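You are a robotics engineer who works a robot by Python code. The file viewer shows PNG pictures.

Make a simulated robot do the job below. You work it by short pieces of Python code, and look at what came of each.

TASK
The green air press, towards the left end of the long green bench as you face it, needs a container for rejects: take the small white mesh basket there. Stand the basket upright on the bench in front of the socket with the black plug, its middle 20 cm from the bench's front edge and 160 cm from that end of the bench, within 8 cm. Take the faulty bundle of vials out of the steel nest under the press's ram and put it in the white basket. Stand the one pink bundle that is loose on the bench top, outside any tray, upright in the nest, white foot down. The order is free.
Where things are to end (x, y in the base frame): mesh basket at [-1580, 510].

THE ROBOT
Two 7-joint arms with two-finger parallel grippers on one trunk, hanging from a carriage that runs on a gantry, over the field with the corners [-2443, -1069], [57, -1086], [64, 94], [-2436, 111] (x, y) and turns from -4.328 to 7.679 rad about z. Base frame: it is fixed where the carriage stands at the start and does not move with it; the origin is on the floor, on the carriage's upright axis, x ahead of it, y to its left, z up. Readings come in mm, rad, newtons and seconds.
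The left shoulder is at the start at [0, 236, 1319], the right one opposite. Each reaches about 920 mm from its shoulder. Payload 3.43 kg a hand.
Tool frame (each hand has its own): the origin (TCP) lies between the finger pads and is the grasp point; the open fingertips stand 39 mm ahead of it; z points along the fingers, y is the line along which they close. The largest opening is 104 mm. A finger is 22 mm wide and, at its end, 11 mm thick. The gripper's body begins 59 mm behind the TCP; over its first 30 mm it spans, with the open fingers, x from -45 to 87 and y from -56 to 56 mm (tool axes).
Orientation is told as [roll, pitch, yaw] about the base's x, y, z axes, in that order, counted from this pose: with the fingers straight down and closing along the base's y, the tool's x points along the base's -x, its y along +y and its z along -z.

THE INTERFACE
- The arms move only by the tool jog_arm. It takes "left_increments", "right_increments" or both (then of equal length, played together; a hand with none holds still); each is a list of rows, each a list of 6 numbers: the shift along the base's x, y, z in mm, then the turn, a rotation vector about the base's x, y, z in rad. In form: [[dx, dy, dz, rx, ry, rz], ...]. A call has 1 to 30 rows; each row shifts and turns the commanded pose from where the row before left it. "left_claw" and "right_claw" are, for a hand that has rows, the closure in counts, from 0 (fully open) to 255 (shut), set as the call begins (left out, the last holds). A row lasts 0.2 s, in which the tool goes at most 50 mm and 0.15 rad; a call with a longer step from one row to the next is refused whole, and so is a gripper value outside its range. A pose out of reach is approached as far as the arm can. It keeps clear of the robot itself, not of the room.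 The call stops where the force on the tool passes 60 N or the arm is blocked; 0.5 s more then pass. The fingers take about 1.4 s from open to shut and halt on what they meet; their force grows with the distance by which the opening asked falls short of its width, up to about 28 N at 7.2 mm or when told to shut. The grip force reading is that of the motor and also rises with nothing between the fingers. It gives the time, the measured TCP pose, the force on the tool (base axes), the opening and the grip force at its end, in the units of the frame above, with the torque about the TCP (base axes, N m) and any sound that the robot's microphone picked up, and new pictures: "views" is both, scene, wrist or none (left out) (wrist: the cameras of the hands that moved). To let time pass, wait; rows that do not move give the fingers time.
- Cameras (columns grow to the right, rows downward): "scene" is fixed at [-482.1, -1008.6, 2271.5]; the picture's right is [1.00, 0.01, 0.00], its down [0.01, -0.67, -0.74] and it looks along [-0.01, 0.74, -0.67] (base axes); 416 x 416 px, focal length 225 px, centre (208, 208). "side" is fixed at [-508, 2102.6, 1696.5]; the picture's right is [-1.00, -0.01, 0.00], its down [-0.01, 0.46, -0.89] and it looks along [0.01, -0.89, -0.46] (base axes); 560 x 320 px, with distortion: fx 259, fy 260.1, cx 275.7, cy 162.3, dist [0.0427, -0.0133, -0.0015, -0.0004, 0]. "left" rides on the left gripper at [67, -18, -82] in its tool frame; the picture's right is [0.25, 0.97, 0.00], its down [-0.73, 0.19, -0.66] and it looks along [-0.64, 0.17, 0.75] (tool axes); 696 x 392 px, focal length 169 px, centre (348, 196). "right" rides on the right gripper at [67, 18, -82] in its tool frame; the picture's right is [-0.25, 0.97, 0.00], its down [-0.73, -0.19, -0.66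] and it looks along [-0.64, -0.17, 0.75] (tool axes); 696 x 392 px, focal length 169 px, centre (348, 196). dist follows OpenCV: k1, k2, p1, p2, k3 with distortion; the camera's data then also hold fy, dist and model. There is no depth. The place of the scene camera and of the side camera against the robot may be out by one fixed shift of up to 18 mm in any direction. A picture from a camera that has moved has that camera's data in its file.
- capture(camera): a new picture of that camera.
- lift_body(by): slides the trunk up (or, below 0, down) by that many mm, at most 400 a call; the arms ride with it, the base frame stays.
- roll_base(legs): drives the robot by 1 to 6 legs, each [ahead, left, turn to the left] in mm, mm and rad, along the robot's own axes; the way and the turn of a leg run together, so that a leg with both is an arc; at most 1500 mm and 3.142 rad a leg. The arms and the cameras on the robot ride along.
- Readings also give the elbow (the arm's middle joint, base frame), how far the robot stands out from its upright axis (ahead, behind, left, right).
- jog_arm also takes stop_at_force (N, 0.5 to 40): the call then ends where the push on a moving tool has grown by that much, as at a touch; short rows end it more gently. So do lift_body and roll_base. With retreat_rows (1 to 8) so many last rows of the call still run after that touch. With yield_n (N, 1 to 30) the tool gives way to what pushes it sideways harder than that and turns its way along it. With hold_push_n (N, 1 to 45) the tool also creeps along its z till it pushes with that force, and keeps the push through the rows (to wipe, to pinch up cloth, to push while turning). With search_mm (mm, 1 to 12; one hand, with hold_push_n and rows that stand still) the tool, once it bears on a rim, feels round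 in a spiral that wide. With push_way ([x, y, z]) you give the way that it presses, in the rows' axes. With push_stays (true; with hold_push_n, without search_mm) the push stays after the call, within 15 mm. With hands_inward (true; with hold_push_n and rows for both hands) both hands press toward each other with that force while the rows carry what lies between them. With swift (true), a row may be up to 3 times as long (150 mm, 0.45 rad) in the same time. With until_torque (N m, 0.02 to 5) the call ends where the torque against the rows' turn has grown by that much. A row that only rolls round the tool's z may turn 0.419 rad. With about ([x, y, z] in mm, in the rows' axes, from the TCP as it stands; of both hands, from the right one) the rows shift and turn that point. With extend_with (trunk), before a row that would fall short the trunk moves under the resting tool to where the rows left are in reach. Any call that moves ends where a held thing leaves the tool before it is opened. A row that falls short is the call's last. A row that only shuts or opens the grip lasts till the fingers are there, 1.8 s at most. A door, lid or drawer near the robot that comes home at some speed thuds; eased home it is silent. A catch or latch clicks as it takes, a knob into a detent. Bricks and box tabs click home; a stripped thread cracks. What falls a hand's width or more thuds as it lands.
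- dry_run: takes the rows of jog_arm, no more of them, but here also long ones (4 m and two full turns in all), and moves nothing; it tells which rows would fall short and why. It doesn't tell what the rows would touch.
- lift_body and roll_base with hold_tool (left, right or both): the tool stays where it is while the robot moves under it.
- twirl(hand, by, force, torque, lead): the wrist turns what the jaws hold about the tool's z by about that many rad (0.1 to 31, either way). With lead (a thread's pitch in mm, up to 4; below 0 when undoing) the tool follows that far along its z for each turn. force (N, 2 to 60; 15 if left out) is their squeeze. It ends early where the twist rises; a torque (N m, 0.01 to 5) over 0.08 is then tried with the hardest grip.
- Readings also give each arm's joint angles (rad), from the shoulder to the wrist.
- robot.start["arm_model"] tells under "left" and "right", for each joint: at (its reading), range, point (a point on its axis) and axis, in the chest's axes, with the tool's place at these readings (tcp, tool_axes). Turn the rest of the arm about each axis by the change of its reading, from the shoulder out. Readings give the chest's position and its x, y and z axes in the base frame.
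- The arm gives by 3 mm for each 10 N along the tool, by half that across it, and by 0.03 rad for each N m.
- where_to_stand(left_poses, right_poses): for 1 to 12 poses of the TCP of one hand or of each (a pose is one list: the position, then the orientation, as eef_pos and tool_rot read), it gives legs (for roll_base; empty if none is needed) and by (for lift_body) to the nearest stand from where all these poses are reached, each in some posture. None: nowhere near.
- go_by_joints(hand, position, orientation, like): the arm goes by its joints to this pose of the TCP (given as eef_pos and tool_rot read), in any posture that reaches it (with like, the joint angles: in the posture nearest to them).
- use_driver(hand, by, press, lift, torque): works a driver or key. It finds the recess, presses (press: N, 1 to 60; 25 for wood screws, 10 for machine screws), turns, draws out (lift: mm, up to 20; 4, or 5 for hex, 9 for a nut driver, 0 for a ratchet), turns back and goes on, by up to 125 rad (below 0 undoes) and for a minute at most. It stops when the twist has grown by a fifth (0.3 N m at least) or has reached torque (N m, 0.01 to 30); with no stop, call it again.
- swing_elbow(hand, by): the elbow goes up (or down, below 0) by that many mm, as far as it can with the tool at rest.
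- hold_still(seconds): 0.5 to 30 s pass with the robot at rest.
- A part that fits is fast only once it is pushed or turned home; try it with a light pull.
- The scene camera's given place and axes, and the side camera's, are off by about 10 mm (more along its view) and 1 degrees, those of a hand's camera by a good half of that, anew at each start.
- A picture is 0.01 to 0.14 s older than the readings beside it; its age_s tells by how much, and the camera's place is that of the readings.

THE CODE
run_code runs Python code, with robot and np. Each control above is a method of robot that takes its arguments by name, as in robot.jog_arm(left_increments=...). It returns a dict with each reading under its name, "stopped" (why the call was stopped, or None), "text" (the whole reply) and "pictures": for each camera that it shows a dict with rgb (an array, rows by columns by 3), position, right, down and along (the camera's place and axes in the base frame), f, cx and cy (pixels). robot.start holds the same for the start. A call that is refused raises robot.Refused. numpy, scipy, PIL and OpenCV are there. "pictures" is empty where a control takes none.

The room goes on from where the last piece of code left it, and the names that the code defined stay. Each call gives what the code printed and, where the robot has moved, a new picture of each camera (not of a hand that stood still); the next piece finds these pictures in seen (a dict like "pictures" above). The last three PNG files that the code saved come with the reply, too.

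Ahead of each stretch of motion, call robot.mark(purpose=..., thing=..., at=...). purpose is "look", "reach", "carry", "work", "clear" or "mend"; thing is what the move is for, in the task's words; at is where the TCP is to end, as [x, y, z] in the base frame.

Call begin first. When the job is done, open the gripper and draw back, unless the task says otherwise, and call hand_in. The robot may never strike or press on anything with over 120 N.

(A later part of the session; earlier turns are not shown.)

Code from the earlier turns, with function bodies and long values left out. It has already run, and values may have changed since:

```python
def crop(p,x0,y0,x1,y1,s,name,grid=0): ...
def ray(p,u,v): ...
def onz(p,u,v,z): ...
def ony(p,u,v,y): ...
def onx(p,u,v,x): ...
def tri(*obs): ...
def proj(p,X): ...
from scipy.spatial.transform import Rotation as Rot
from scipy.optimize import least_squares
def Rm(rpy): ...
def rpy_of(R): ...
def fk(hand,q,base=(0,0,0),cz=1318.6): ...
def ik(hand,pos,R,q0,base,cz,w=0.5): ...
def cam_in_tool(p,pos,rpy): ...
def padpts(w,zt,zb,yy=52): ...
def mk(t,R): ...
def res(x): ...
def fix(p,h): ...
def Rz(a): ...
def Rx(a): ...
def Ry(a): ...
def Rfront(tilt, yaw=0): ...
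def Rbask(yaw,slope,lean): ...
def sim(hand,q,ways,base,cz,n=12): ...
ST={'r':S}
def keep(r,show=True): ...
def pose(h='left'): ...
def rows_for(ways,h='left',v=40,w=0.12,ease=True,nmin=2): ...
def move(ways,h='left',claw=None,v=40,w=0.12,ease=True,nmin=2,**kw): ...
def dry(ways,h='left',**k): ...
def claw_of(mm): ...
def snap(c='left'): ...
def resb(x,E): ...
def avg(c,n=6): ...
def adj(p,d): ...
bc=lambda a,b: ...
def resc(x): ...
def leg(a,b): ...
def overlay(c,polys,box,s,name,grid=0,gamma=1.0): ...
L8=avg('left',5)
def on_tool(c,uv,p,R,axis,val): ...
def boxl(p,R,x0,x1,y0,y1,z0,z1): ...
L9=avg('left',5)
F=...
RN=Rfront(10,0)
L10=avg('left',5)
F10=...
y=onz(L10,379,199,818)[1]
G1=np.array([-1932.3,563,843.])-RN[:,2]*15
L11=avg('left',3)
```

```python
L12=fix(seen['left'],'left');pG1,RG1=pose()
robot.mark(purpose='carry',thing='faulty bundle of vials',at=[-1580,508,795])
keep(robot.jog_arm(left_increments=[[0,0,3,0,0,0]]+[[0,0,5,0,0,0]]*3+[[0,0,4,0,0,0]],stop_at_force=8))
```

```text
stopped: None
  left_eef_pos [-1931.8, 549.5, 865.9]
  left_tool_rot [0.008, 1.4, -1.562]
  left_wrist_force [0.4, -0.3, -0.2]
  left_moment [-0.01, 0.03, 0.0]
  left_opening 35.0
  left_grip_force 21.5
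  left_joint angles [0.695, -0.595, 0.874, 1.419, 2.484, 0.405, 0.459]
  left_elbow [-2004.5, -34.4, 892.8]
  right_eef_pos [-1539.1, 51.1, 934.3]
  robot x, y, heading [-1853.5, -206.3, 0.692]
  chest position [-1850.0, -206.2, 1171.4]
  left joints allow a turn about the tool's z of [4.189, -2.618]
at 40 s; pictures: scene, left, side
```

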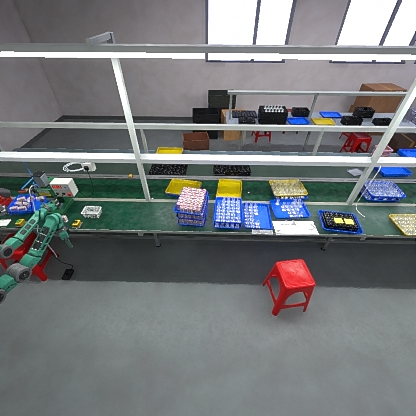

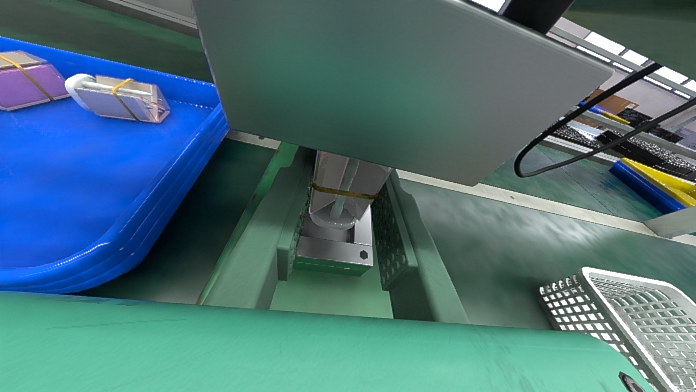

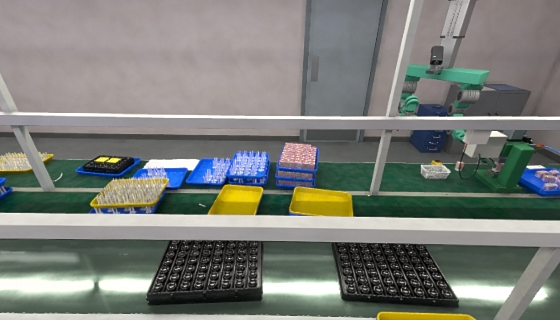

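```python
L13=avg('left',4)
p,R=pose();cB=p+R@(RG1.T@(np.array([-1932,563.3,843])-pG1));print(cB)
th=np.linspace(0,2*np.pi,60)
def circ(c,r,z): return np.c_[c[0]+r*np.cos(th),c[1]+r*np.sin(th),z+0*th]
def sq(c,h,z,yaw=0): return (np.array([[-h,-h,0],[h,-h,0],[h,h,0],[-h,h,0],[-h,-h,0]])@Rz(yaw).T)+[c[0],c[1],z]
NC=np.array([-1931.8,563.4,819.])
overlay(L13,[(circ(cB,17.5,826),'red'),(sq(NC,19.5,819),'cyan'),(sq(NC,34,819),'cyan')],(280,140,410,285),7,'a.png',10,0.7)
Bt=RG1.T@(np.array([-1932,563.3,838.5])-pG1);At=RG1.T@np.eye(3)  # bundle middle and axes in tool
print(Bt)
RD=Rfront(86,-80)
cor=np.array([[a*17.5,b*17.5,c*32] for a in(-1,1) for b in(-1,1) for c in(-1,1)])
Wc=(cor@At.T+Bt)@RD.T;print(Wc.min(0),Wc.max(0))
PD=np.array([-1579,508.5,0])-(RD@Bt)*[1,1,0];PD[2]=754-Wc[:,2].min();print(PD)
ways=[(p+[0,-60,1],RN),(p+[12,-115,18],Rfront(12,0)),([-1790,405,915],Rfront(35,-20)),([-1650,440,905],Rfront(65,-58)),(PD+[0,0,85],RD)]
rw=rows_for(ways,v=32,w=.125);print(len(rw));print(np.array(rw).round(2))
dry(ways+[(PD,RD)],v=32,w=.125)
sim('left',np.array(ST['r']['left_joint angles']),[('w',a,b) for a,b in ways+[(PD,RD)]],(-1850,-206.2,0.692),1171.4)
```

```text
[-1931.785   565.      862.3  ]
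[-5.348  0.017 16.651]
[-41.839 -24.021 -41.631] [33.626 22.537  7.664]
[-1574.893   509.242   795.631]
21
[[  0.   -11.34   0.04  -0.     0.    -0.  ]
 [  0.   -23.85   0.31  -0.     0.    -0.  ]
 [  0.19 -31.14   1.19  -0.01   0.    -0.  ]
 [  5.62 -33.97   9.41  -0.02   0.     0.  ]
 [ 10.57 -18.63   9.9   -0.04   0.01  -0.03]
 [ 24.16 -10.45   9.4   -0.09   0.02  -0.08]
 [ 34.38  -8.07   9.16  -0.09   0.02  -0.08]
 [ 36.47  -5.21   6.94  -0.09   0.02  -0.08]
 [ 30.43  -1.84   2.75  -0.09   0.02  -0.08]
 [ 23.82   1.03  -0.28  -0.06   0.05  -0.1 ]
 [ 22.2    2.9   -0.79  -0.06   0.05  -0.1 ]
 [ 20.9    4.48  -1.24  -0.06   0.05  -0.1 ]
 [ 19.9    5.79  -1.63  -0.06   0.05  -0.1 ]
 [ 19.21   6.81  -1.95  -0.06   0.05  -0.1 ]
 [ 18.83   7.55  -2.2   -0.06   0.05  -0.1 ]
 [ 18.75   8.11  -2.43  -0.06   0.06  -0.09]
 [ 18.34  11.57  -3.86  -0.03   0.08  -0.09]
 [ 17.73  15.6   -5.49  -0.03   0.08  -0.09]
 [ 17.15  18.39  -6.6   -0.03   0.08  -0.09]
 [ 12.51  14.89  -5.36  -0.02   0.06  -0.07]
 [  5.74   7.11  -2.55  -0.01   0.03  -0.03]]
every row is in reach
w        [ 0.66 -0.79  0.84  1.63  2.38  0.42  0.55] err 0.0 elbow [-2016.   -91.   898.] wrist [-1932.   278.   904.]
w        [ 0.57 -0.96  0.83  1.84  2.27  0.54  0.61] err 0.0 elbow [-2036.  -135.   914.] wrist [-1920.   225.   928.]
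w        [ 0.36 -0.98  1.21  1.71  2.66  1.18 -0.14] err 0.0 elbow [-2030.   -76.   933.] wrist [-1850.   240.  1038.]
w        [ 0.3  -0.17  1.37  0.77  2.7   1.91 -1.01] err 0.0 elbow [-1925.    90.   988.] wrist [-1727.   392.  1099.]
w        [ 0.22  0.93  0.58  0.14  2.55  1.95 -1.37] err 0.0 elbow [-1821.   207.  1103.] wrist [-1590.   507.  1095.]
w        [ 0.22  0.96  0.35  0.19  2.65  1.74 -1.28] err 0.0 elbow [-1818.   212.  1074.] wrist [-1590.   507.  1010.]
at 40 s; pictures: scene, side, a.png
```

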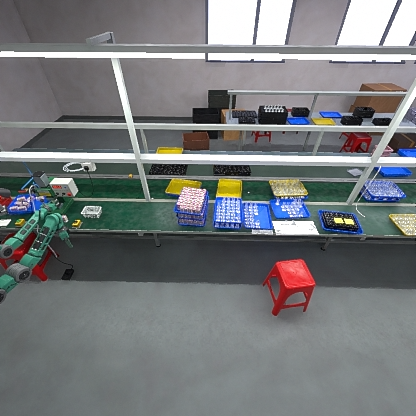

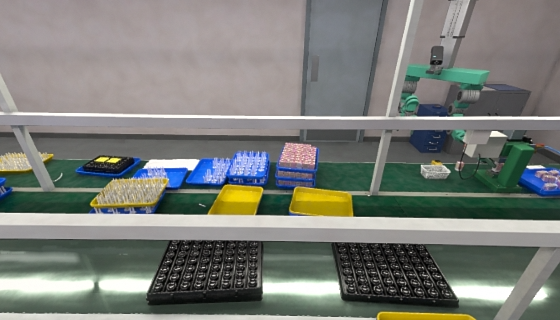

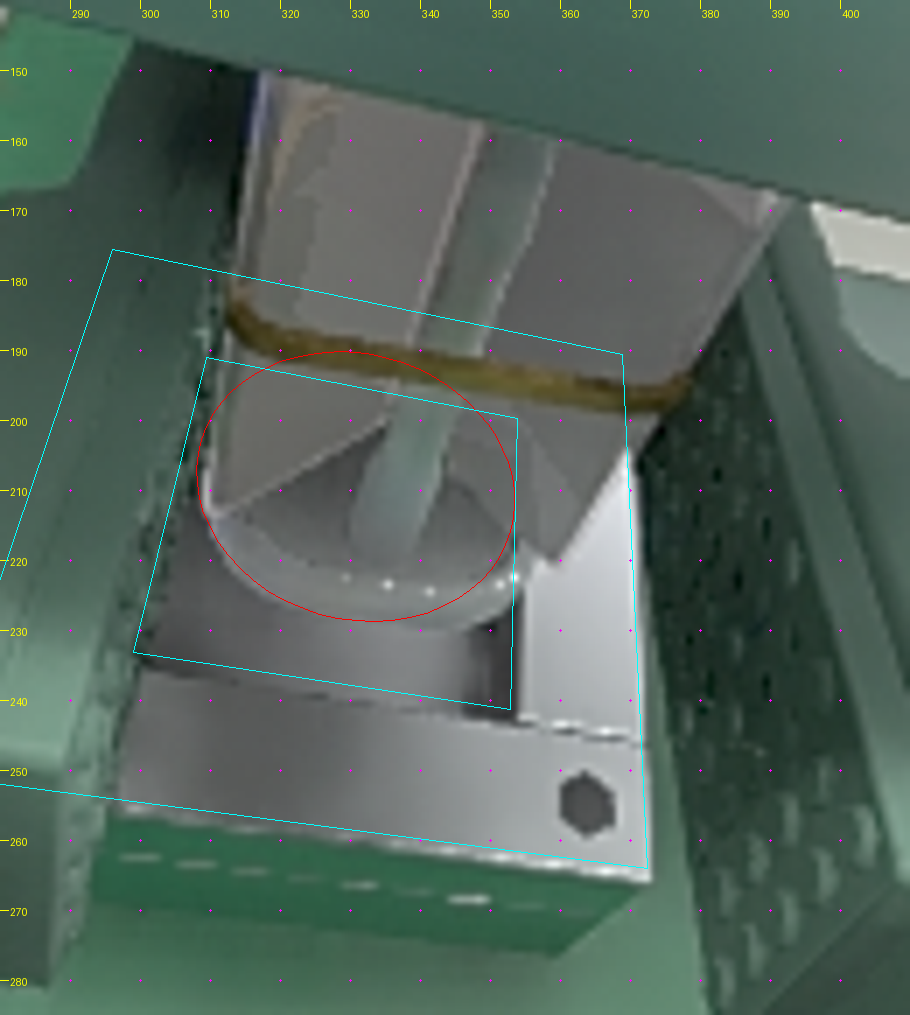

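```python
RD=Rfront(84,-80)
Wc=(cor@At.T+Bt)@RD.T
PD=np.array([-1584,508,0])-(RD@Bt)*[1,1,0];PD[2]=754-Wc[:,2].min();print(PD)
ways=[(p+[0,-60,2],RN),(p+[12,-115,18],Rfront(12,0)),([-1790,405,915],Rfront(35,-20)),([-1650,440,900],Rfront(65,-58)),(PD+[0,0,72],RD)]
t=robot.dry_run(left_increments=rows_for(ways,v=30,w=.125))['text'];print(t)
if 'every row is in reach' in t: move(ways,v=30,w=.125)
```

```text
[-1580.479   508.639   796.689]
every row is in reach
stopped: None
  left_eef_pos [-1581.4, 508.4, 870.1]
  left_tool_rot [-0.004, 0.1, -2.964]
  left_wrist_force [-0.1, 0.0, 0.2]
  left_moment [0.03, -0.01, 0.0]
  left_opening 35.0
  left_grip_force 21.4
  left_joint angles [0.234, 0.805, 0.63, 0.255, 2.559, 1.974, -1.393]
  left_elbow [-1830.9, 201.8, 1075.4]
  right_eef_pos [-1539.5, 51.8, 934.0]
  robot x, y, heading [-1853.5, -206.3, 0.692]
  chest position [-1849.9, -206.4, 1171.5]
  left joints allow a turn about the tool's z of [1.571, -4.363]
at 45 s; pictures: scene, left, side
```

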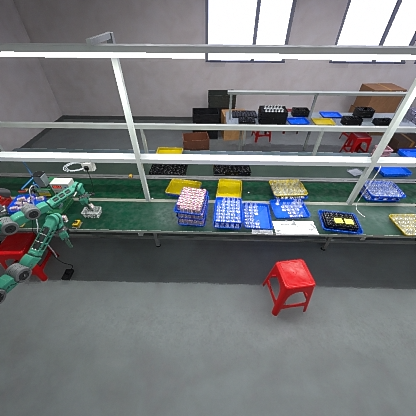

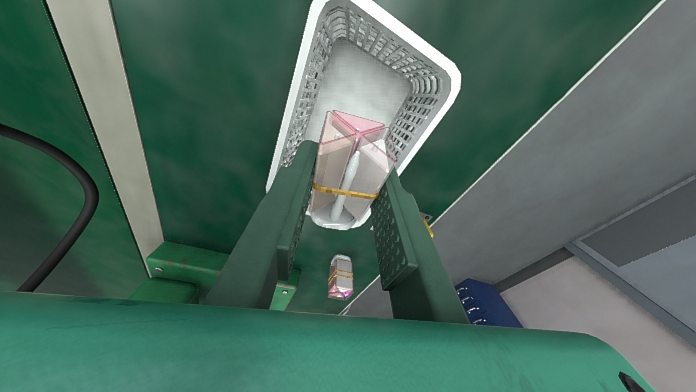

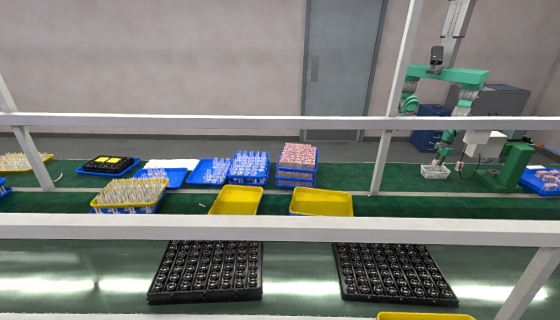

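```python
L14=avg('left',4)
E14=[(L14,'y+',[(305,26),(285,115),(268,181)]),(L14,'x+',[(375,2),(415,33),(450,60)]),(L14,'y-',[(457,94),(425,140),(403,170)])]
r=least_squares(lambda x:resb(np.r_[x,165.5,108.5],E14),[-1579,509,806,0]);print(r.x,r.fun.round(1))
if abs(r.x[1]-508.5)<4:
    p,R=pose();PD[1]=r.x[1]+0.6
    r=move([(PD+[0,0,10],R)],v=22)
    if not r['stopped']: move([(PD+[0,0,-4],R)],v=3,ease=False,stop_at_force=3.5)
```

```text
[-1582.363   503.816   803.712    -0.016] [ 0.2 -0.6  0.4  0.3 -0.  -0.3  0.7 -0.4 -0.3]
at 45 s; pictures: none, as the robot has not moved
```

```python
PD[1]=504.8;PD[0]=-1582
r=move([(PD+[0,0,45],RD),(PD+[0,0,10],RD)],v=22)
if not r['stopped']: move([(PD+[0,0,-5],RD)],v=3,ease=False,stop_at_force=3.5)
```

```text
stopped: None
  left_eef_pos [-1581.2, 504.3, 806.8]
  left_tool_rot [0.006, 0.11, -2.965]
  left_wrist_force [0.1, 0.2, -1.0]
  left_moment [0.0, 0.04, 0.03]
  left_opening 35.0
  left_grip_force 21.1
  left_joint angles [0.234, 0.787, 0.494, 0.325, 2.632, 1.854, -1.335]
  left_elbow [-1829.6, 198.2, 1047.6]
  right_eef_pos [-1539.5, 52.0, 934.0]
  robot x, y, heading [-1853.5, -206.3, 0.692]
  chest position [-1849.0, -206.5, 1169.6]
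  left joints allow a turn about the tool's z of [1.571, -4.363]
stopped: stopped in row 6 (left hand): the force on the tool changed by as much as was asked; the commanded pose now lies on the row's line, as far along as the tool got
  left_eef_pos [-1581.3, 504.3, 793.4]
  left_tool_rot [-0.003, 0.1, -2.974]
  left_wrist_force [0.8, -0.4, 0.8]
  left_moment [-0.02, 0.01, -0.02]
  left_opening 35.0
  left_grip_force 21.6
  left_joint angles [0.23, 0.803, 0.454, 0.319, 2.639, 1.815, -1.326]
  left_elbow [-1830.5, 201.3, 1043.5]
  right_eef_pos [-1539.5, 52.1, 934.1]
  robot x, y, heading [-1853.5, -206.3, 0.692]
  chest position [-1848.9, -206.4, 1169.6]
  left joints allow a turn about the tool's z of [1.745, -4.363]
  stopped in row 6 (left hand) the force on the tool changed by as much as was asked; the commanded pose now lies on the row's line, as far along as the tool got
at 49 s; pictures: scene, left, side
```

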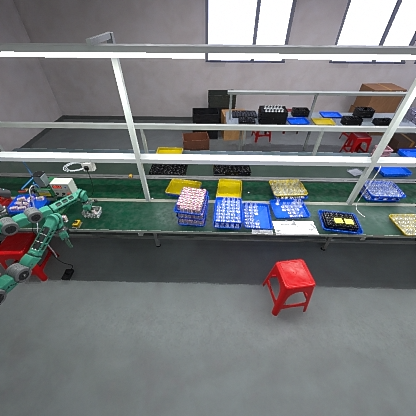

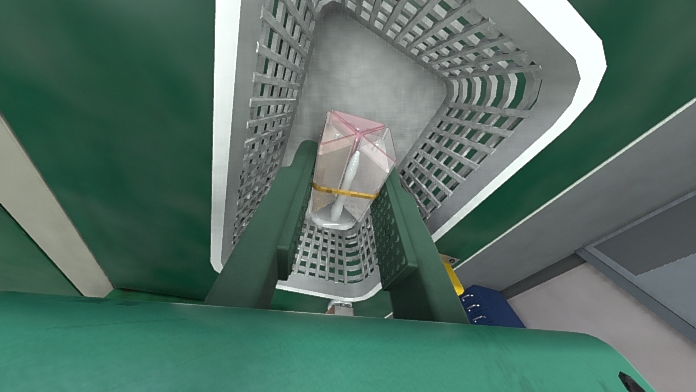

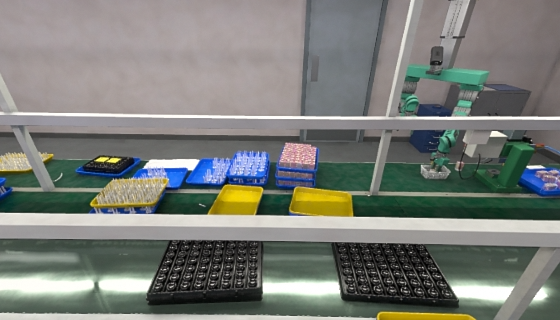

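```python
p,R=pose()
robot.mark(purpose='clear',thing='faulty bundle of vials',at=[float(p[0]-4),float(p[1]-1),float(p[2]+68)])
keep(robot.jog_arm(left_increments=[[0]*6],left_claw=claw_of(44)))
move([(p+[-4,-1,68],R)],v=28)
overlay(L14,[],(315,245,370,310),14,'a.png',5,0.8)
```

```text
stopped: None
  left_eef_pos [-1580.6, 502.9, 793.8]
  left_tool_rot [-0.003, 0.1, -2.974]
  left_wrist_force [-0.5, 0.1, 0.7]
  left_moment [-0.02, -0.02, -0.04]
  left_opening 44.2
  left_grip_force 0.0
  left_joint angles [0.23, 0.796, 0.461, 0.323, 2.637, 1.819, -1.326]
  left_elbow [-1832.9, 198.3, 1040.7]
  right_eef_pos [-1539.5, 52.1, 934.1]
  robot x, y, heading [-1853.5, -206.3, 0.692]
  chest position [-1849.0, -206.5, 1169.6]
  left_mean force [0.1, -0.03, 0.52]
  right_mean force [0.08, -0.04, 0.15]
  left joints allow a turn about the tool's z of [1.745, -4.363]
stopped: None
  left_eef_pos [-1585.9, 504.9, 860.5]
  left_tool_rot [-0.003, 0.102, -2.974]
  left_wrist_force [0.1, 1.5, 0.4]
  left_moment [-0.03, 0.01, 0.0]
  left_opening 44.2
  left_grip_force 0.0
  left_joint angles [0.237, 0.761, 0.621, 0.33, 2.543, 2.005, -1.419]
  left_elbow [-1832.7, 197.2, 1059.1]
  right_eef_pos [-1539.4, 52.0, 934.1]
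  robot x, y, heading [-1853.5, -206.3, 0.692]
  chest position [-1848.9, -206.5, 1169.6]
  left joints allow a turn about the tool's z of [1.571, -4.538]
at 51 s; pictures: scene, left, side, a.png
```

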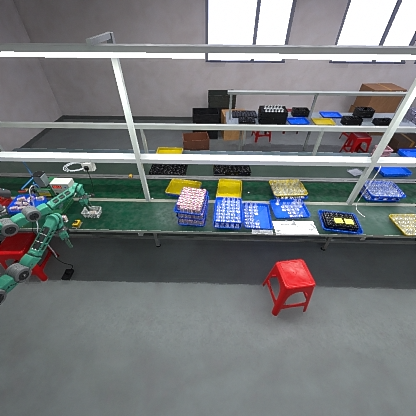

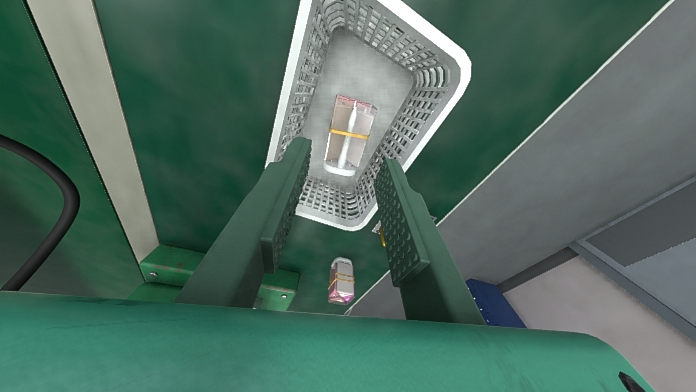

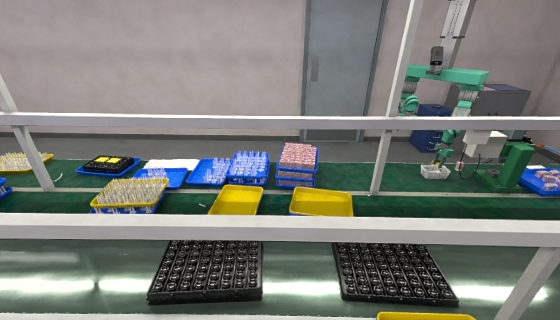

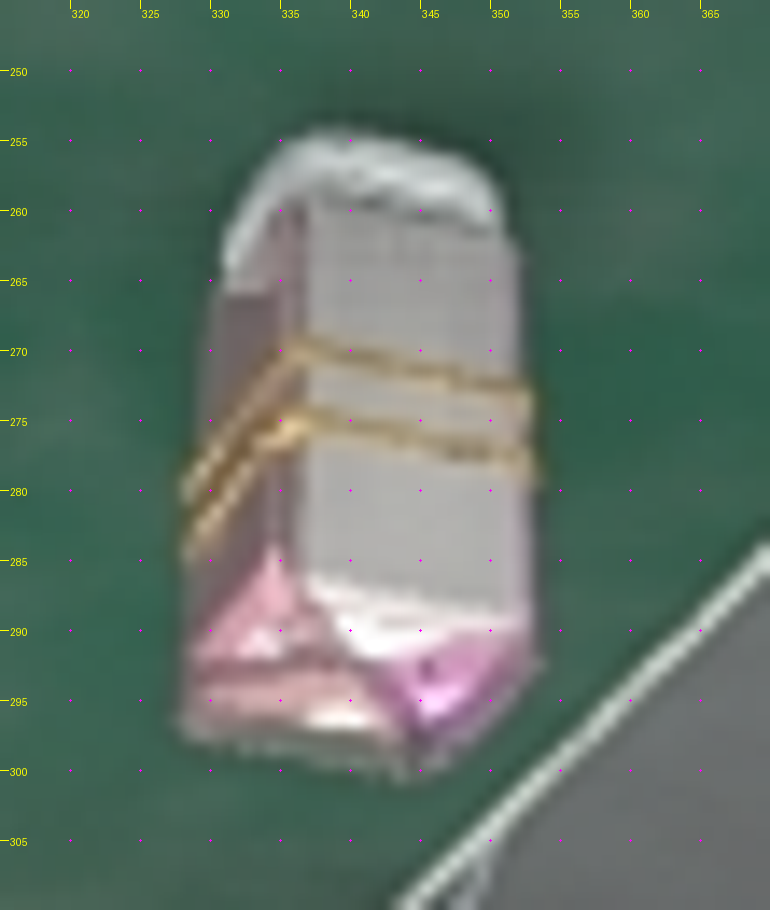

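```python
print('pink top centre',tri((L8,408,223),(L14,340.5,293.5)),'corner',tri((L8,394.5,230.5),(L14,345,300.5)),tri((L8,397,208),(L14,327.5,297.5)))
OB={'button':([-1712,320,750],[-1635,415,803]),'pink':([-1825,393,750],[-1787,431,815]),'basket':([-1665,450,750],[-1495,563,808]),'bench':([-3000,310,600],[0,900,750]),
    'ctrl':([-1866,505,950],[-1700,625,1095]),'head':([-1995,508,960],[-1868,620,1060]),'ram':([-1971,529,901],[-1894,600,936]),'pbase':([-2006,480,750],[-1858,710,794]),'nest':([-1967,528,788],[-1897,598,819]),'hose':([-2035,320,750],[-2012,520,1050])}
def grid(x0,x1,y0,y1,z0,z1,n=5): return np.array(np.meshgrid(np.linspace(x0,x1,n),np.linspace(y0,y1,n),np.linspace(z0,z1,n))).reshape(3,-1).T
def handpts(op):
    zt=19.5+.187*op;h=op/2
    return np.vstack([grid(-11,11,s*h,s*(h+11),zt-25,zt) for s in(1,-1)]+[grid(-12,12,s*h,s*(h+21),-59,zt-25) for s in(1,-1)]+[grid(-45,45,-56,56,-120,-59),grid(45,87,-45,10,-100,-63),grid(-42,42,-42,42,-190,-120),grid(-55,55,-55,55,-260,-190)])
def clear(rows,op,extra=None):
    p,R=pose();H=handpts(op);m={k:1e9 for k in OB}
    if extra is not None:H=np.vstack([H,extra])
    for r in rows:
        for _ in range(3):
            p=p+np.array(r[:3])/3;R=Rot.from_rotvec(np.array(r[3:])/3).as_matrix()@R;X=H@R.T+p
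            for k,(a,b) in OB.items(): m[k]=min(m[k],round(float(np.linalg.norm(np.maximum(0,np.maximum(np.array(a)-X,X-np.array(b))),axis=1).min())))
    return m
PK=np.array([-1806,412,796.])-RN[:,2]*15
ways=[([-1655,425,880],Rfront(63,-55)),([-1760,345,858],Rfront(29,-15)),(PK-RN[:,2]*58+[0,0,5],RN)]
rw=rows_for(ways,v=32,w=.125);m=clear(rw,62);print(m)
t=robot.dry_run(left_increments=rows_for(ways+[(PK,RN)],v=32,w=.125))['text'];print(t)
if 'every row is in reach' in t and min(m.values())>=15:
    robot.mark(purpose='reach',thing='loose pink bundle',at=[float(a) for a in PK])
    move(ways,v=32,w=.125,claw=claw_of(60))
```

```text
pink top centre (array([-1805.5,   415.5,   810.1]), [0.7, 0.7]) corner (array([-1821.7,   399.4,   811.5]), [0.1, 0.1]) (array([-1821.4,   430.9,   811.6]), [0.5, 0.5])
{'button': 28, 'pink': 21, 'basket': 21, 'bench': 46, 'ctrl': 0, 'head': 121, 'ram': 174, 'pbase': 111, 'nest': 163, 'hose': 153}
every row is in reach
at 51 s; pictures: scene, side
```

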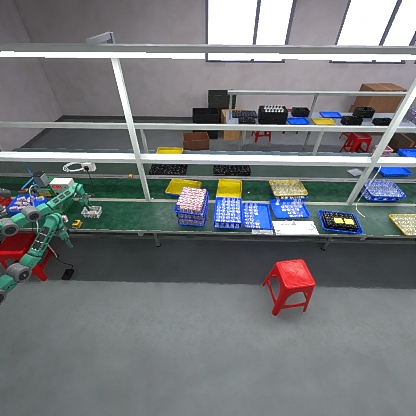

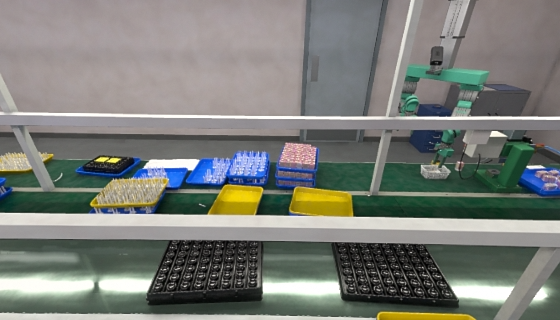

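```python
PK=np.array([-1805.5,414.5,795.])-RN[:,2]*15
ways=[([-1612,425,882],Rfront(66,-55)),([-1735,345,865],Rfront(31,-15)),(PK-RN[:,2]*58+[0,0,5],RN)]
rw=rows_for(ways,v=32,w=.125);m=clear(rw,62);print(m)
t=robot.dry_run(left_increments=rows_for(ways+[(PK,RN)],v=32,w=.125))['text'];print(t)
if 'every row is in reach' in t and min(m.values())>=15:
    robot.mark(purpose='reach',thing='loose pink bundle',at=[float(a) for a in PK])
    move(ways,v=32,w=.125,claw=claw_of(60))
```

```text
{'button': 24, 'pink': 19, 'basket': 21, 'bench': 44, 'ctrl': 5, 'head': 152, 'ram': 179, 'pbase': 108, 'nest': 161, 'hose': 153}
every row is in reach
at 51 s; pictures: scene, side
```

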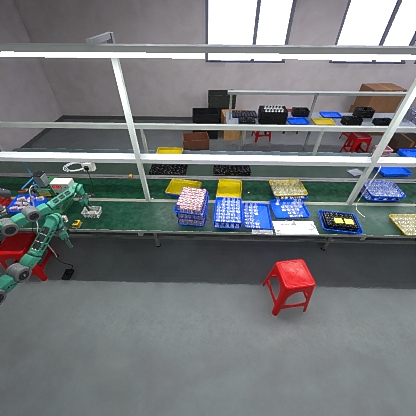

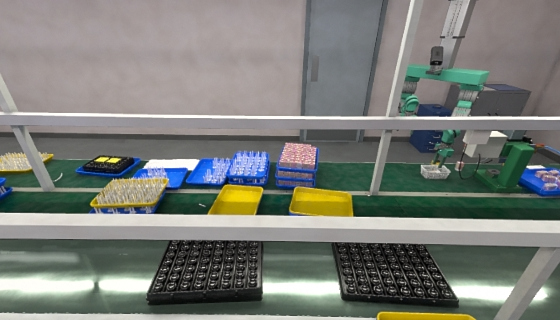

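```python
print('now',clear([[0]*6],62))
ways=[([-1592,445,878],Rfront(78,-66)),([-1650,385,885],Rfront(55,-40)),([-1740,343,865],Rfront(30,-15)),(PK-RN[:,2]*58+[0,0,5],RN)]
rw=rows_for(ways,v=32,w=.125);m=clear(rw,62);print(m,len(rw),np.linalg.norm(np.array(rw)[:,:3],axis=1).max())
t=robot.dry_run(left_increments=rows_for(ways+[(PK,RN)],v=32,w=.125))['text'];print(t)
if 'every row is in reach' in t and min(m.values())>=15:
    robot.mark(purpose='reach',thing='loose pink bundle',at=[float(a) for a in PK])
    move(ways,v=32,w=.125,claw=claw_of(60))
```

```text
now {'button': 72, 'pink': 189, 'basket': 20, 'bench': 78, 'ctrl': 27, 'head': 197, 'ram': 245, 'pbase': 245, 'nest': 269, 'hose': 343}
{'button': 25, 'pink': 19, 'basket': 21, 'bench': 44, 'ctrl': 13, 'head': 169, 'ram': 178, 'pbase': 108, 'nest': 161, 'hose': 153} 18 24.97133116722408
every row is in reach
at 51 s; pictures: scene, side
```

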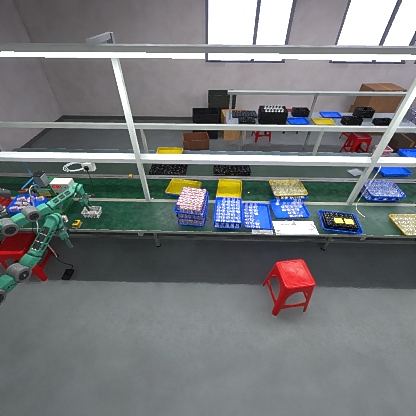

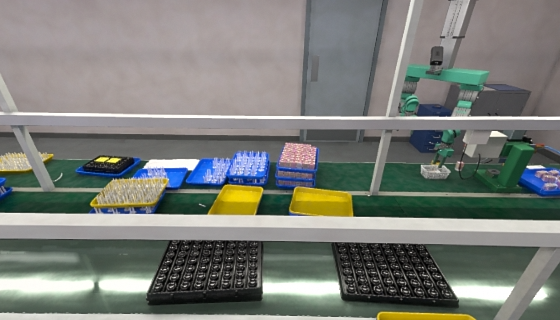

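```python
ways[0]=([-1587,445,878],Rfront(80,-68))
print(clear(rows_for(ways,v=32,w=.125),62))
robot.mark(purpose='reach',thing='loose pink bundle',at=[float(a) for a in PK])
move(ways,v=32,w=.125,claw=claw_of(60))
L15=avg('left',4)
overlay(L15,[(sq([-1805.5,414.5],17,812),'cyan'),(circ([-1805.5,414.5],18,750),'red')],(290,80,410,230),7,'a.png',10,0.8)
```

```text
{'button': 25, 'pink': 19, 'basket': 22, 'bench': 44, 'ctrl': 18, 'head': 177, 'ram': 178, 'pbase': 108, 'nest': 161, 'hose': 153}
stopped: None
  left_eef_pos [-1805.7, 341.3, 811.6]
  left_tool_rot [-0.001, 1.402, -1.571]
  left_wrist_force [-0.3, 0.5, -0.6]
  left_moment [0.0, 0.01, 0.0]
  left_opening 59.6
  left_grip_force 0.1
  left_joint angles [-0.021, -0.787, 0.478, 1.871, 1.492, 1.066, 1.162]
  left_elbow [-2098.3, -103.6, 890.0]
  right_eef_pos [-1539.5, 52.0, 934.1]
  robot x, y, heading [-1853.5, -206.3, 0.692]
  chest position [-1849.0, -206.5, 1169.6]
  left joints allow a turn about the tool's z of [4.363, -1.745]
at 55 s; pictures: scene, left, side, a.png
```

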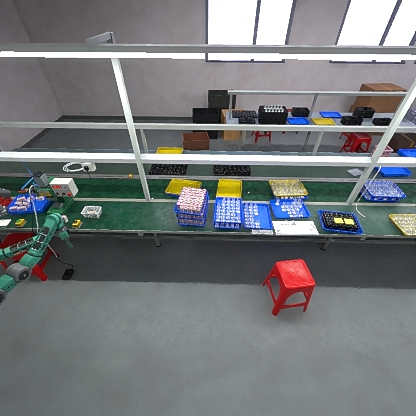

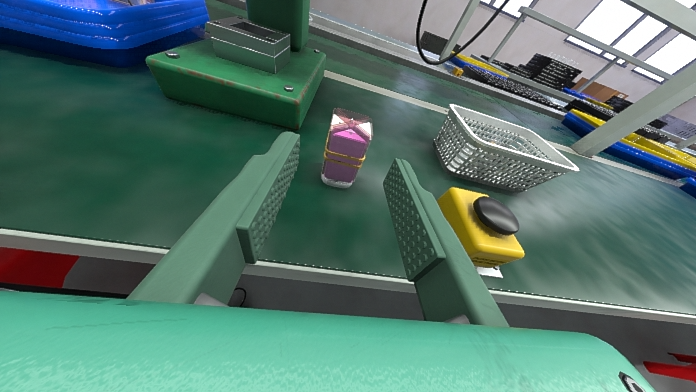

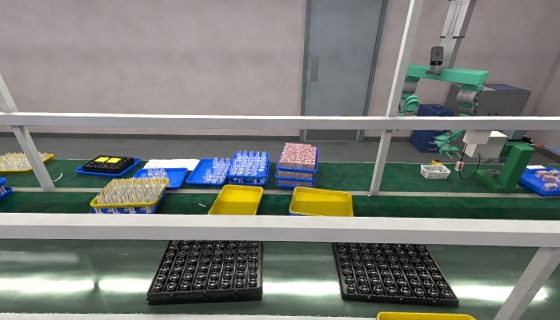

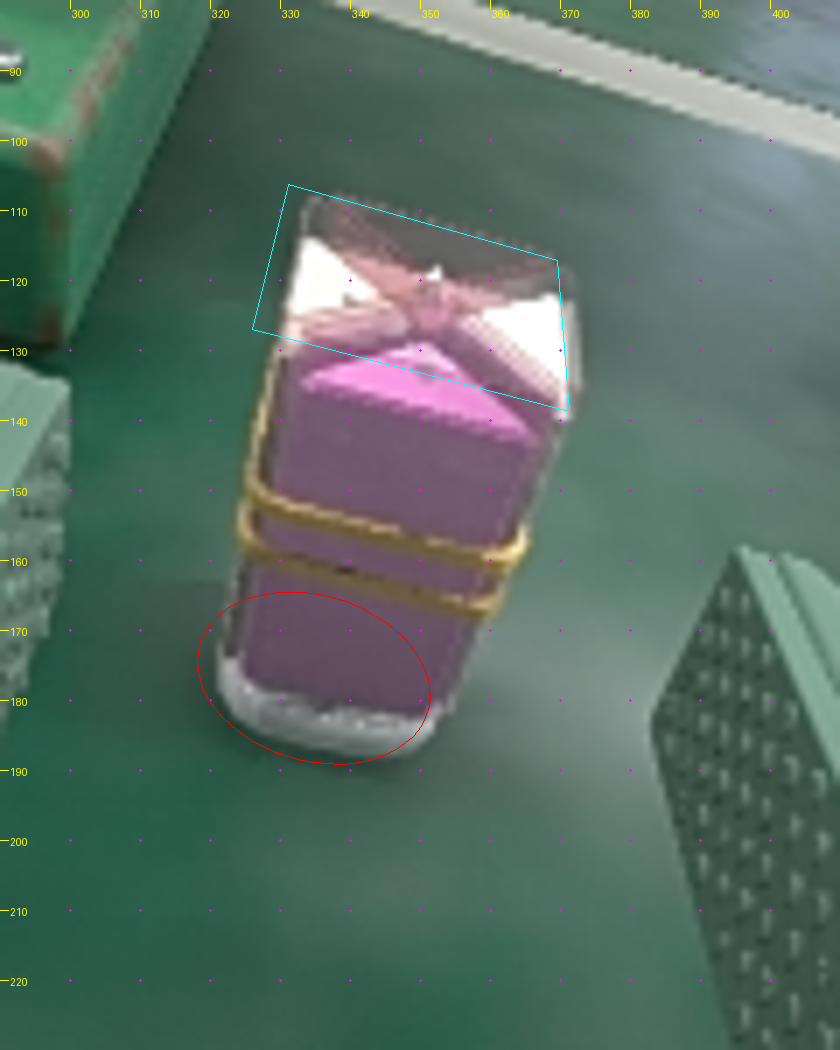

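```python
print([onz(L15,*uv,812).round(1) for uv in [(334.5,107.5),(371.5,118),(372.5,138),(330,127)]])
PK=np.array([-1803.7,414.5,793.])-RN[:,2]*14
robot.mark(purpose='reach',thing='loose pink bundle',at=[float(a) for a in PK])
move([(PK,RN)],v=15)
L16=avg('left',4)
overlay(L16,[(sq([-1803.7,414.5],16.5,812),'cyan'),(sq([-1803.7,414.5],17,750),'red')],(270,100,420,270),6,'a.png',10,0.8)
```

```text
[array([-1819.7,   431.1,   812. ]), array([-1786.8,   431. ,   812. ]), array([-1787.5,   399.1,   812. ]), array([-1819.9,   398.9,   812. ])]
stopped: None
  left_eef_pos [-1803.3, 401.9, 795.8]
  left_tool_rot [-0.007, 1.392, -1.575]
  left_wrist_force [0.3, -0.3, 0.1]
  left_moment [-0.01, -0.01, -0.01]
  left_opening 59.6
  left_grip_force 0.1
  left_joint angles [0.14, -0.637, 0.478, 1.724, 1.593, 0.883, 1.155]
  left_elbow [-2054.3, -86.6, 875.1]
  right_eef_pos [-1539.6, 52.0, 934.1]
  robot x, y, heading [-1853.5, -206.3, 0.692]
  chest position [-1849.0, -206.5, 1169.6]
  left joints allow a turn about the tool's z of [4.538, -1.92]
at 57 s; pictures: scene, left, side, a.png
```

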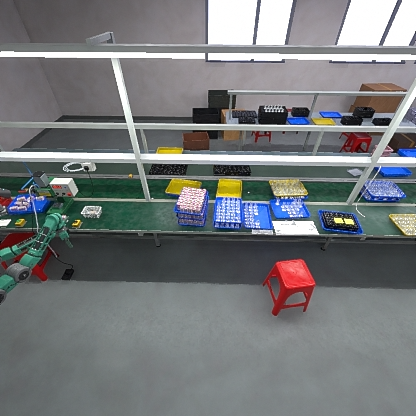

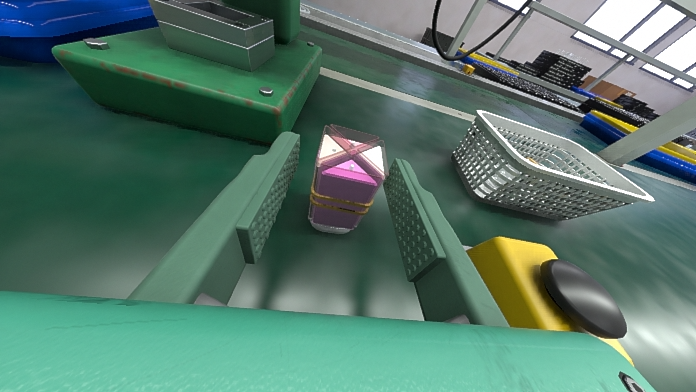

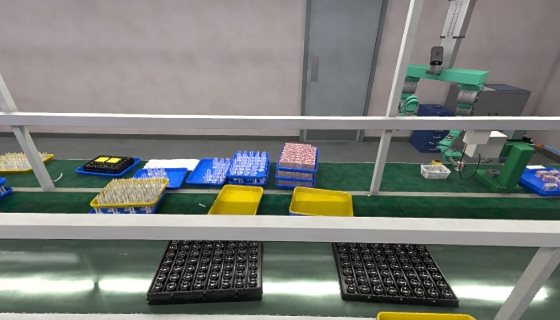

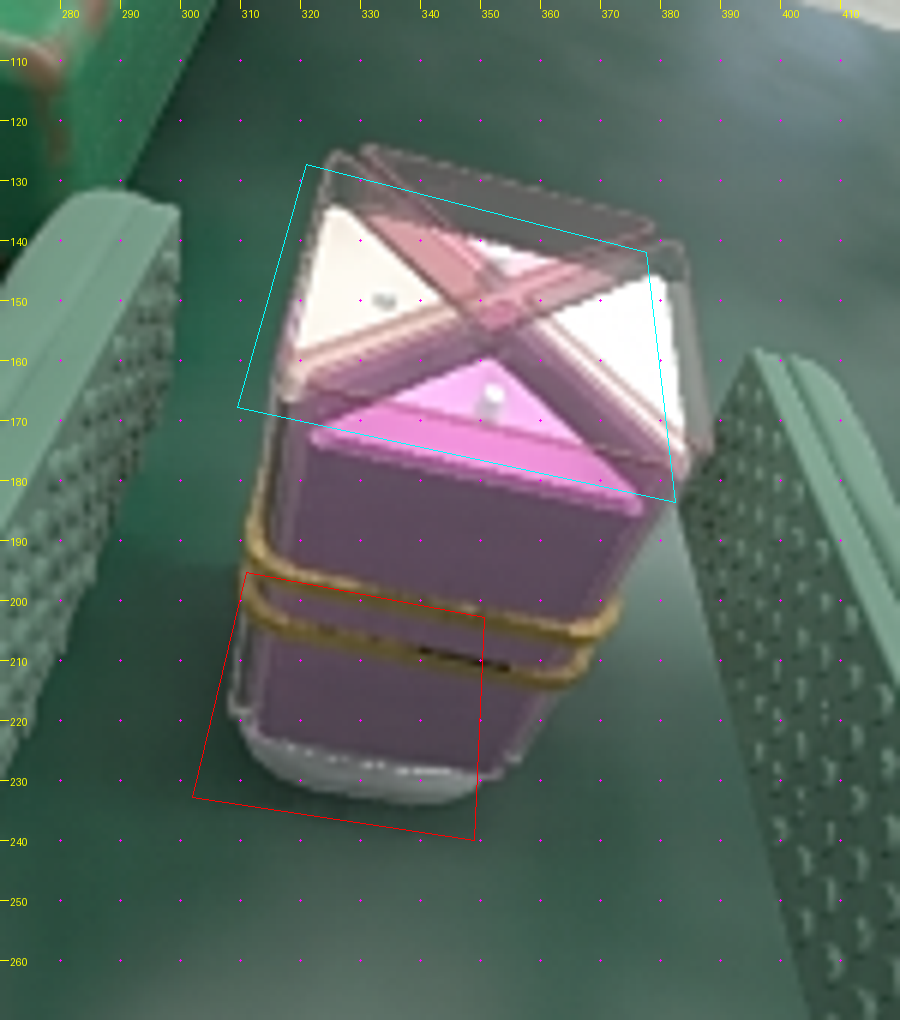

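```python
keep(robot.jog_arm(left_increments=[[1.3,2,0,0,0,0]]+[[0]*6]*4,left_claw=claw_of(29)))
L17=avg('left',4);pG2,RG2=pose()
overlay(L17,[],(270,100,420,270),6,'a.png',10,0.8)
```

```text
stopped: None
  left_eef_pos [-1802.4, 403.2, 797.4]
  left_tool_rot [-0.005, 1.392, -1.571]
  left_wrist_force [-0.3, -0.5, -0.4]
  left_moment [-0.05, 0.0, 0.0]
  left_opening 35.2
  left_grip_force 19.2
  left_joint angles [0.14, -0.632, 0.48, 1.719, 1.595, 0.883, 1.152]
  left_elbow [-2056.0, -88.1, 875.3]
  right_eef_pos [-1539.5, 52.0, 934.1]
  robot x, y, heading [-1853.5, -206.3, 0.692]
  chest position [-1849.0, -206.5, 1169.6]
  left_mean force [-0.1, 0.15, 0.36]
  right_mean force [0.06, -0.19, -0.09]
  left joints allow a turn about the tool's z of [4.538, -1.92]
at 58 s; pictures: scene, left, side, a.png
```

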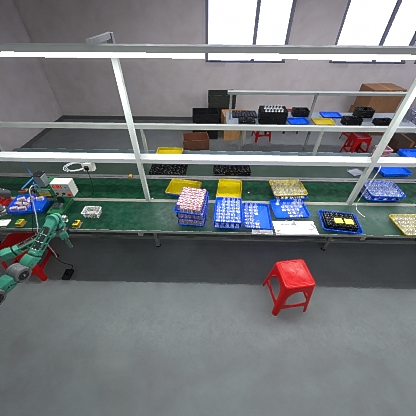

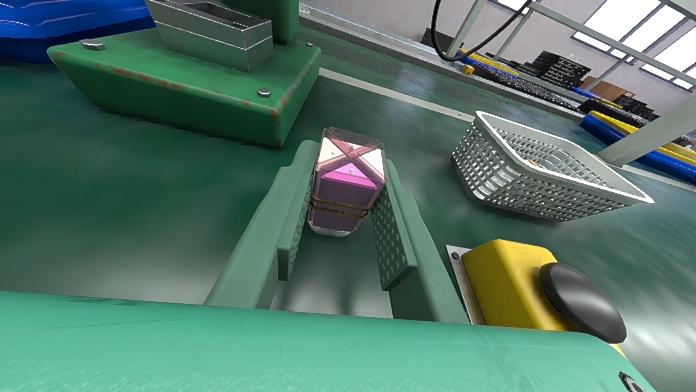

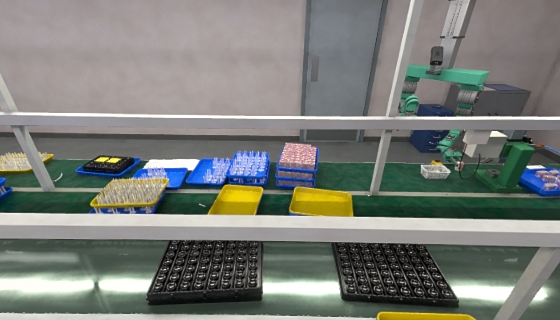

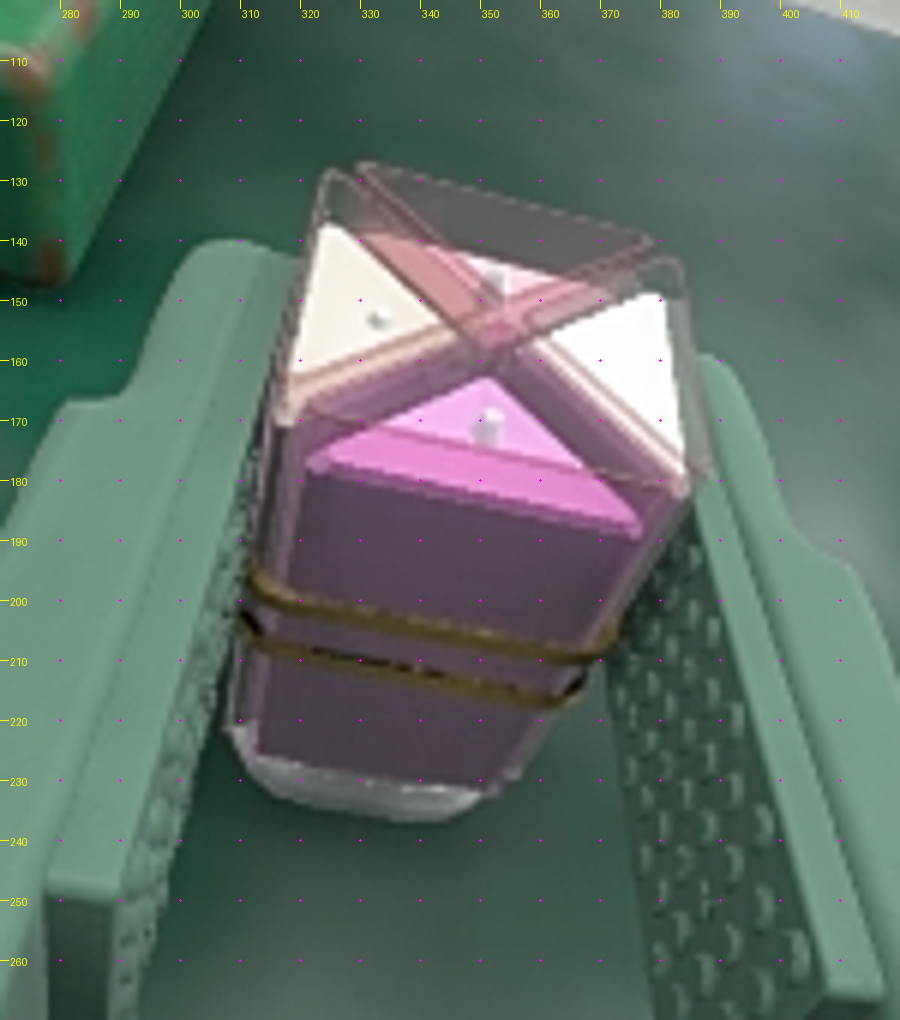

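```python
cp=np.mean([onz(L17,*uv,812.5) for uv in [(327,126),(382,140.5),(387.5,181),(315,166.5)]],0);off2=cp-pG2;print('pink off',off2,onz(L17,353,152,812.5)-pG2)
print('faulty off',onz(L12,358,133,869)-pG1,onz(L12,358,133,869))
PN=np.array([-1931.7,563.2-off2[1],pG2[2]+56.5]);print(PN)
robot.mark(purpose='carry',thing='pink bundle',at=[float(a) for a in PN])
ways=[(pG2+[-3,0,35],RG2),([-1880,428,870],RG2),([PN[0],488,PN[2]+20],RG2)]
ex=(grid(-18,18,-18,18,-62.5,0)+off2)@RG2
rw=rows_for(ways,v=24);print(clear(rw,35,ex))
t=robot.dry_run(left_increments=rows_for(ways+[(PN+[0,0,20],RG2),(PN,RG2)],v=24))['text'];print(t)
if 'every row is in reach' in t:
    move(ways,v=24)
    L18=avg('left',4)
    overlay(L18,[(sq(NC,19.5,819),'cyan'),(sq(NC,34,819),'cyan')],(270,90,420,270),6,'a.png',10,0.8)
```

```text
pink off [ 0.959 13.388 15.1  ] [ 0.392 12.53  15.1  ]
faulty off [ 0.416 19.888 22.4  ] [-1931.584   567.688   869.   ]
[-1931.7     549.812   853.9  ]
{'button': 34, 'pink': 0, 'basket': 108, 'bench': 3, 'ctrl': 69, 'head': 66, 'ram': 15, 'pbase': 31, 'nest': 11, 'hose': 25}
every row is in reach
stopped: None
  left_eef_pos [-1931.6, 488.0, 873.6]
  left_tool_rot [-0.005, 1.392, -1.573]
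  left_wrist_force [0.1, -0.3, -1.0]
  left_moment [0.0, 0.0, 0.0]
  left_opening 35.2
  left_grip_force 17.2
  left_joint angles [0.656, -0.735, 0.749, 1.719, 2.431, 0.471, 0.473]
  left_elbow [-2012.7, -90.7, 886.6]
  right_eef_pos [-1539.5, 51.9, 934.0]
  robot x, y, heading [-1853.5, -206.3, 0.692]
  chest position [-1848.9, -206.6, 1169.6]
  left joints allow a turn about the tool's z of [3.84, -2.618]
at 61 s; pictures: scene, left, side, a.png
```

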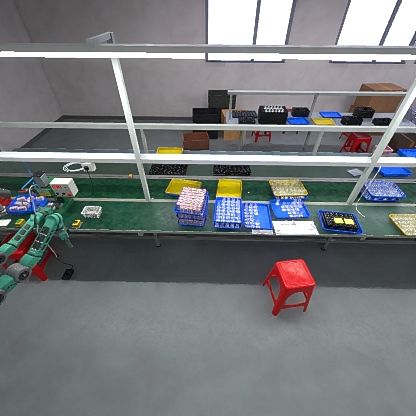

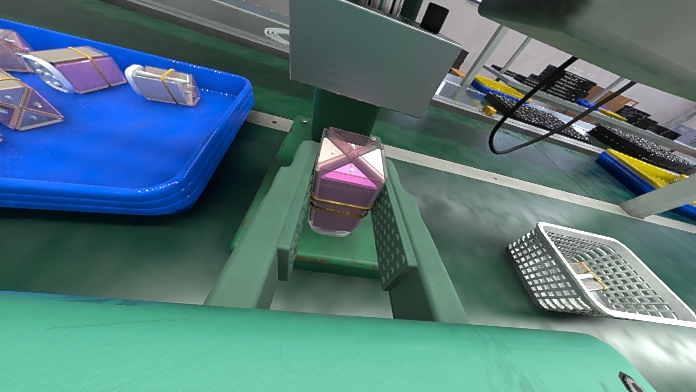

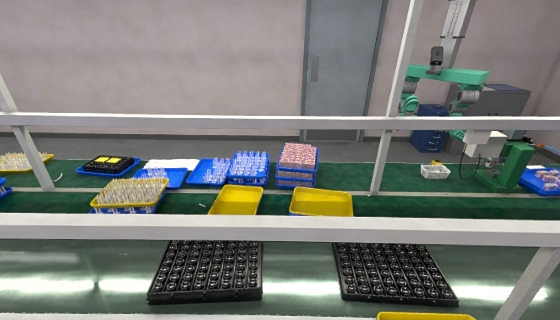

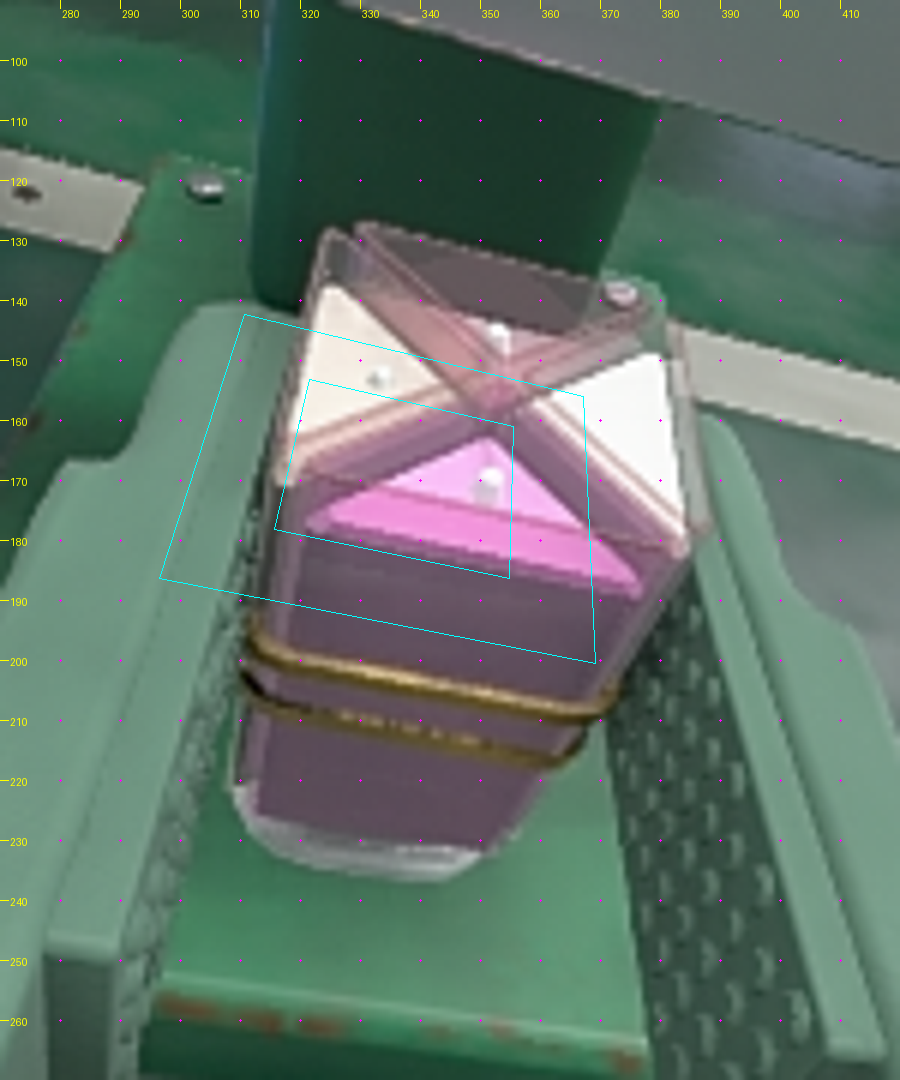

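```python
# vial corners: side vials (+-a, +-b), front/back vials (+-b, +-a); top z=0, bottom z=-h
O11=[((-1,1,'s',0),(322,110)),((1,1,'s',0),(385,127)),((-1,1,'f',0),(327.5,108.7)),((1,1,'f',0),(380.5,123.5)),((-1,-1,'s',0),(311.5,143.5)),((1,-1,'s',0),(392,161)),((-1,-1,'s',1),(304.5,213.5)),((1,-1,'s',1),(356.5,221.5))]
O17=[((-1,1,'s',0),(324,128.3)),((1,1,'s',0),(383.5,143.3)),((-1,1,'f',0),(329.3,126.7)),((1,1,'f',0),(379,139.5)),((1,-1,'s',0),(388.3,178)),((-1,-1,'f',0),(317.5,168)),((1,-1,'f',0),(384.5,182.5)),((-1,-1,'f',1),(310,225.5)),((1,-1,'f',1),(353,232.7)),((1,-1,'s',1),(356.5,229.5))]
def resv(x,a):
    b,h=x[:2];o=[]
    for c,O,t in((L11,O11,x[2:5]),(L17,O17,x[5:8])):
        for (sx,sy,k,lo),uv in O:
            P=np.array([sx*a,sy*b,-h*lo]) if k=='s' else np.array([sx*b,sy*a,-h*lo])
            o+=list(proj(c,P+t)[0]-uv)
    return np.array(o)
for a in (16,16.5,17,17.5):
    r=least_squares(resv,[15,57,-1932,563,870,-1802,416,812],args=(a,));print(a,r.x.round(1),'rms',np.sqrt((r.fun**2).mean()).round(2),'TCP target',(pG2+r.x[2:5]-r.x[5:8]).round(1))
for z in (818,820): print(z,'pocket L11',[onz(L11,*uv,z).round(1) for uv in [(299,219),(361,228.7)]],'L13',[onz(L13,*uv,z).round(1) for uv in [(354.5,243),(373,266)]])
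```

```text
16 [   13.7    48.6 -1932.3   559.    872.4 -1802.4   412.3   815.3] rms 0.53 TCP target [-1932.3   549.9   854.5]
16.5 [   14.2    50.1 -1932.    561.1   871.2 -1802.    414.4   813.8] rms 0.53 TCP target [-1932.3   550.    854.7]
17 [   14.6    51.7 -1931.7   563.2   870.  -1801.7   416.4   812.4] rms 0.53 TCP target [-1932.4   550.    855. ]
17.5 [   15.     53.2 -1931.4   565.4   868.8 -1801.3   418.5   810.9] rms 0.53 TCP target [-1932.4   550.1   855.3]
818 pocket L11 [array([-1950.9,   543.9,   818. ]), array([-1911.6,   544.3,   818. ])] L13 [array([-1910.8,   543.3,   818. ]), array([-1897.1,   528.5,   818. ])]
820 pocket L11 [array([-1950.7,   542.8,   820. ]), array([-1912.3,   543.2,   820. ])] L13 [array([-1911.3,   542.4,   820. ]), array([-1897.9,   527.8,   820. ])]
at 61 s; pictures: none, as the robot has not moved
```

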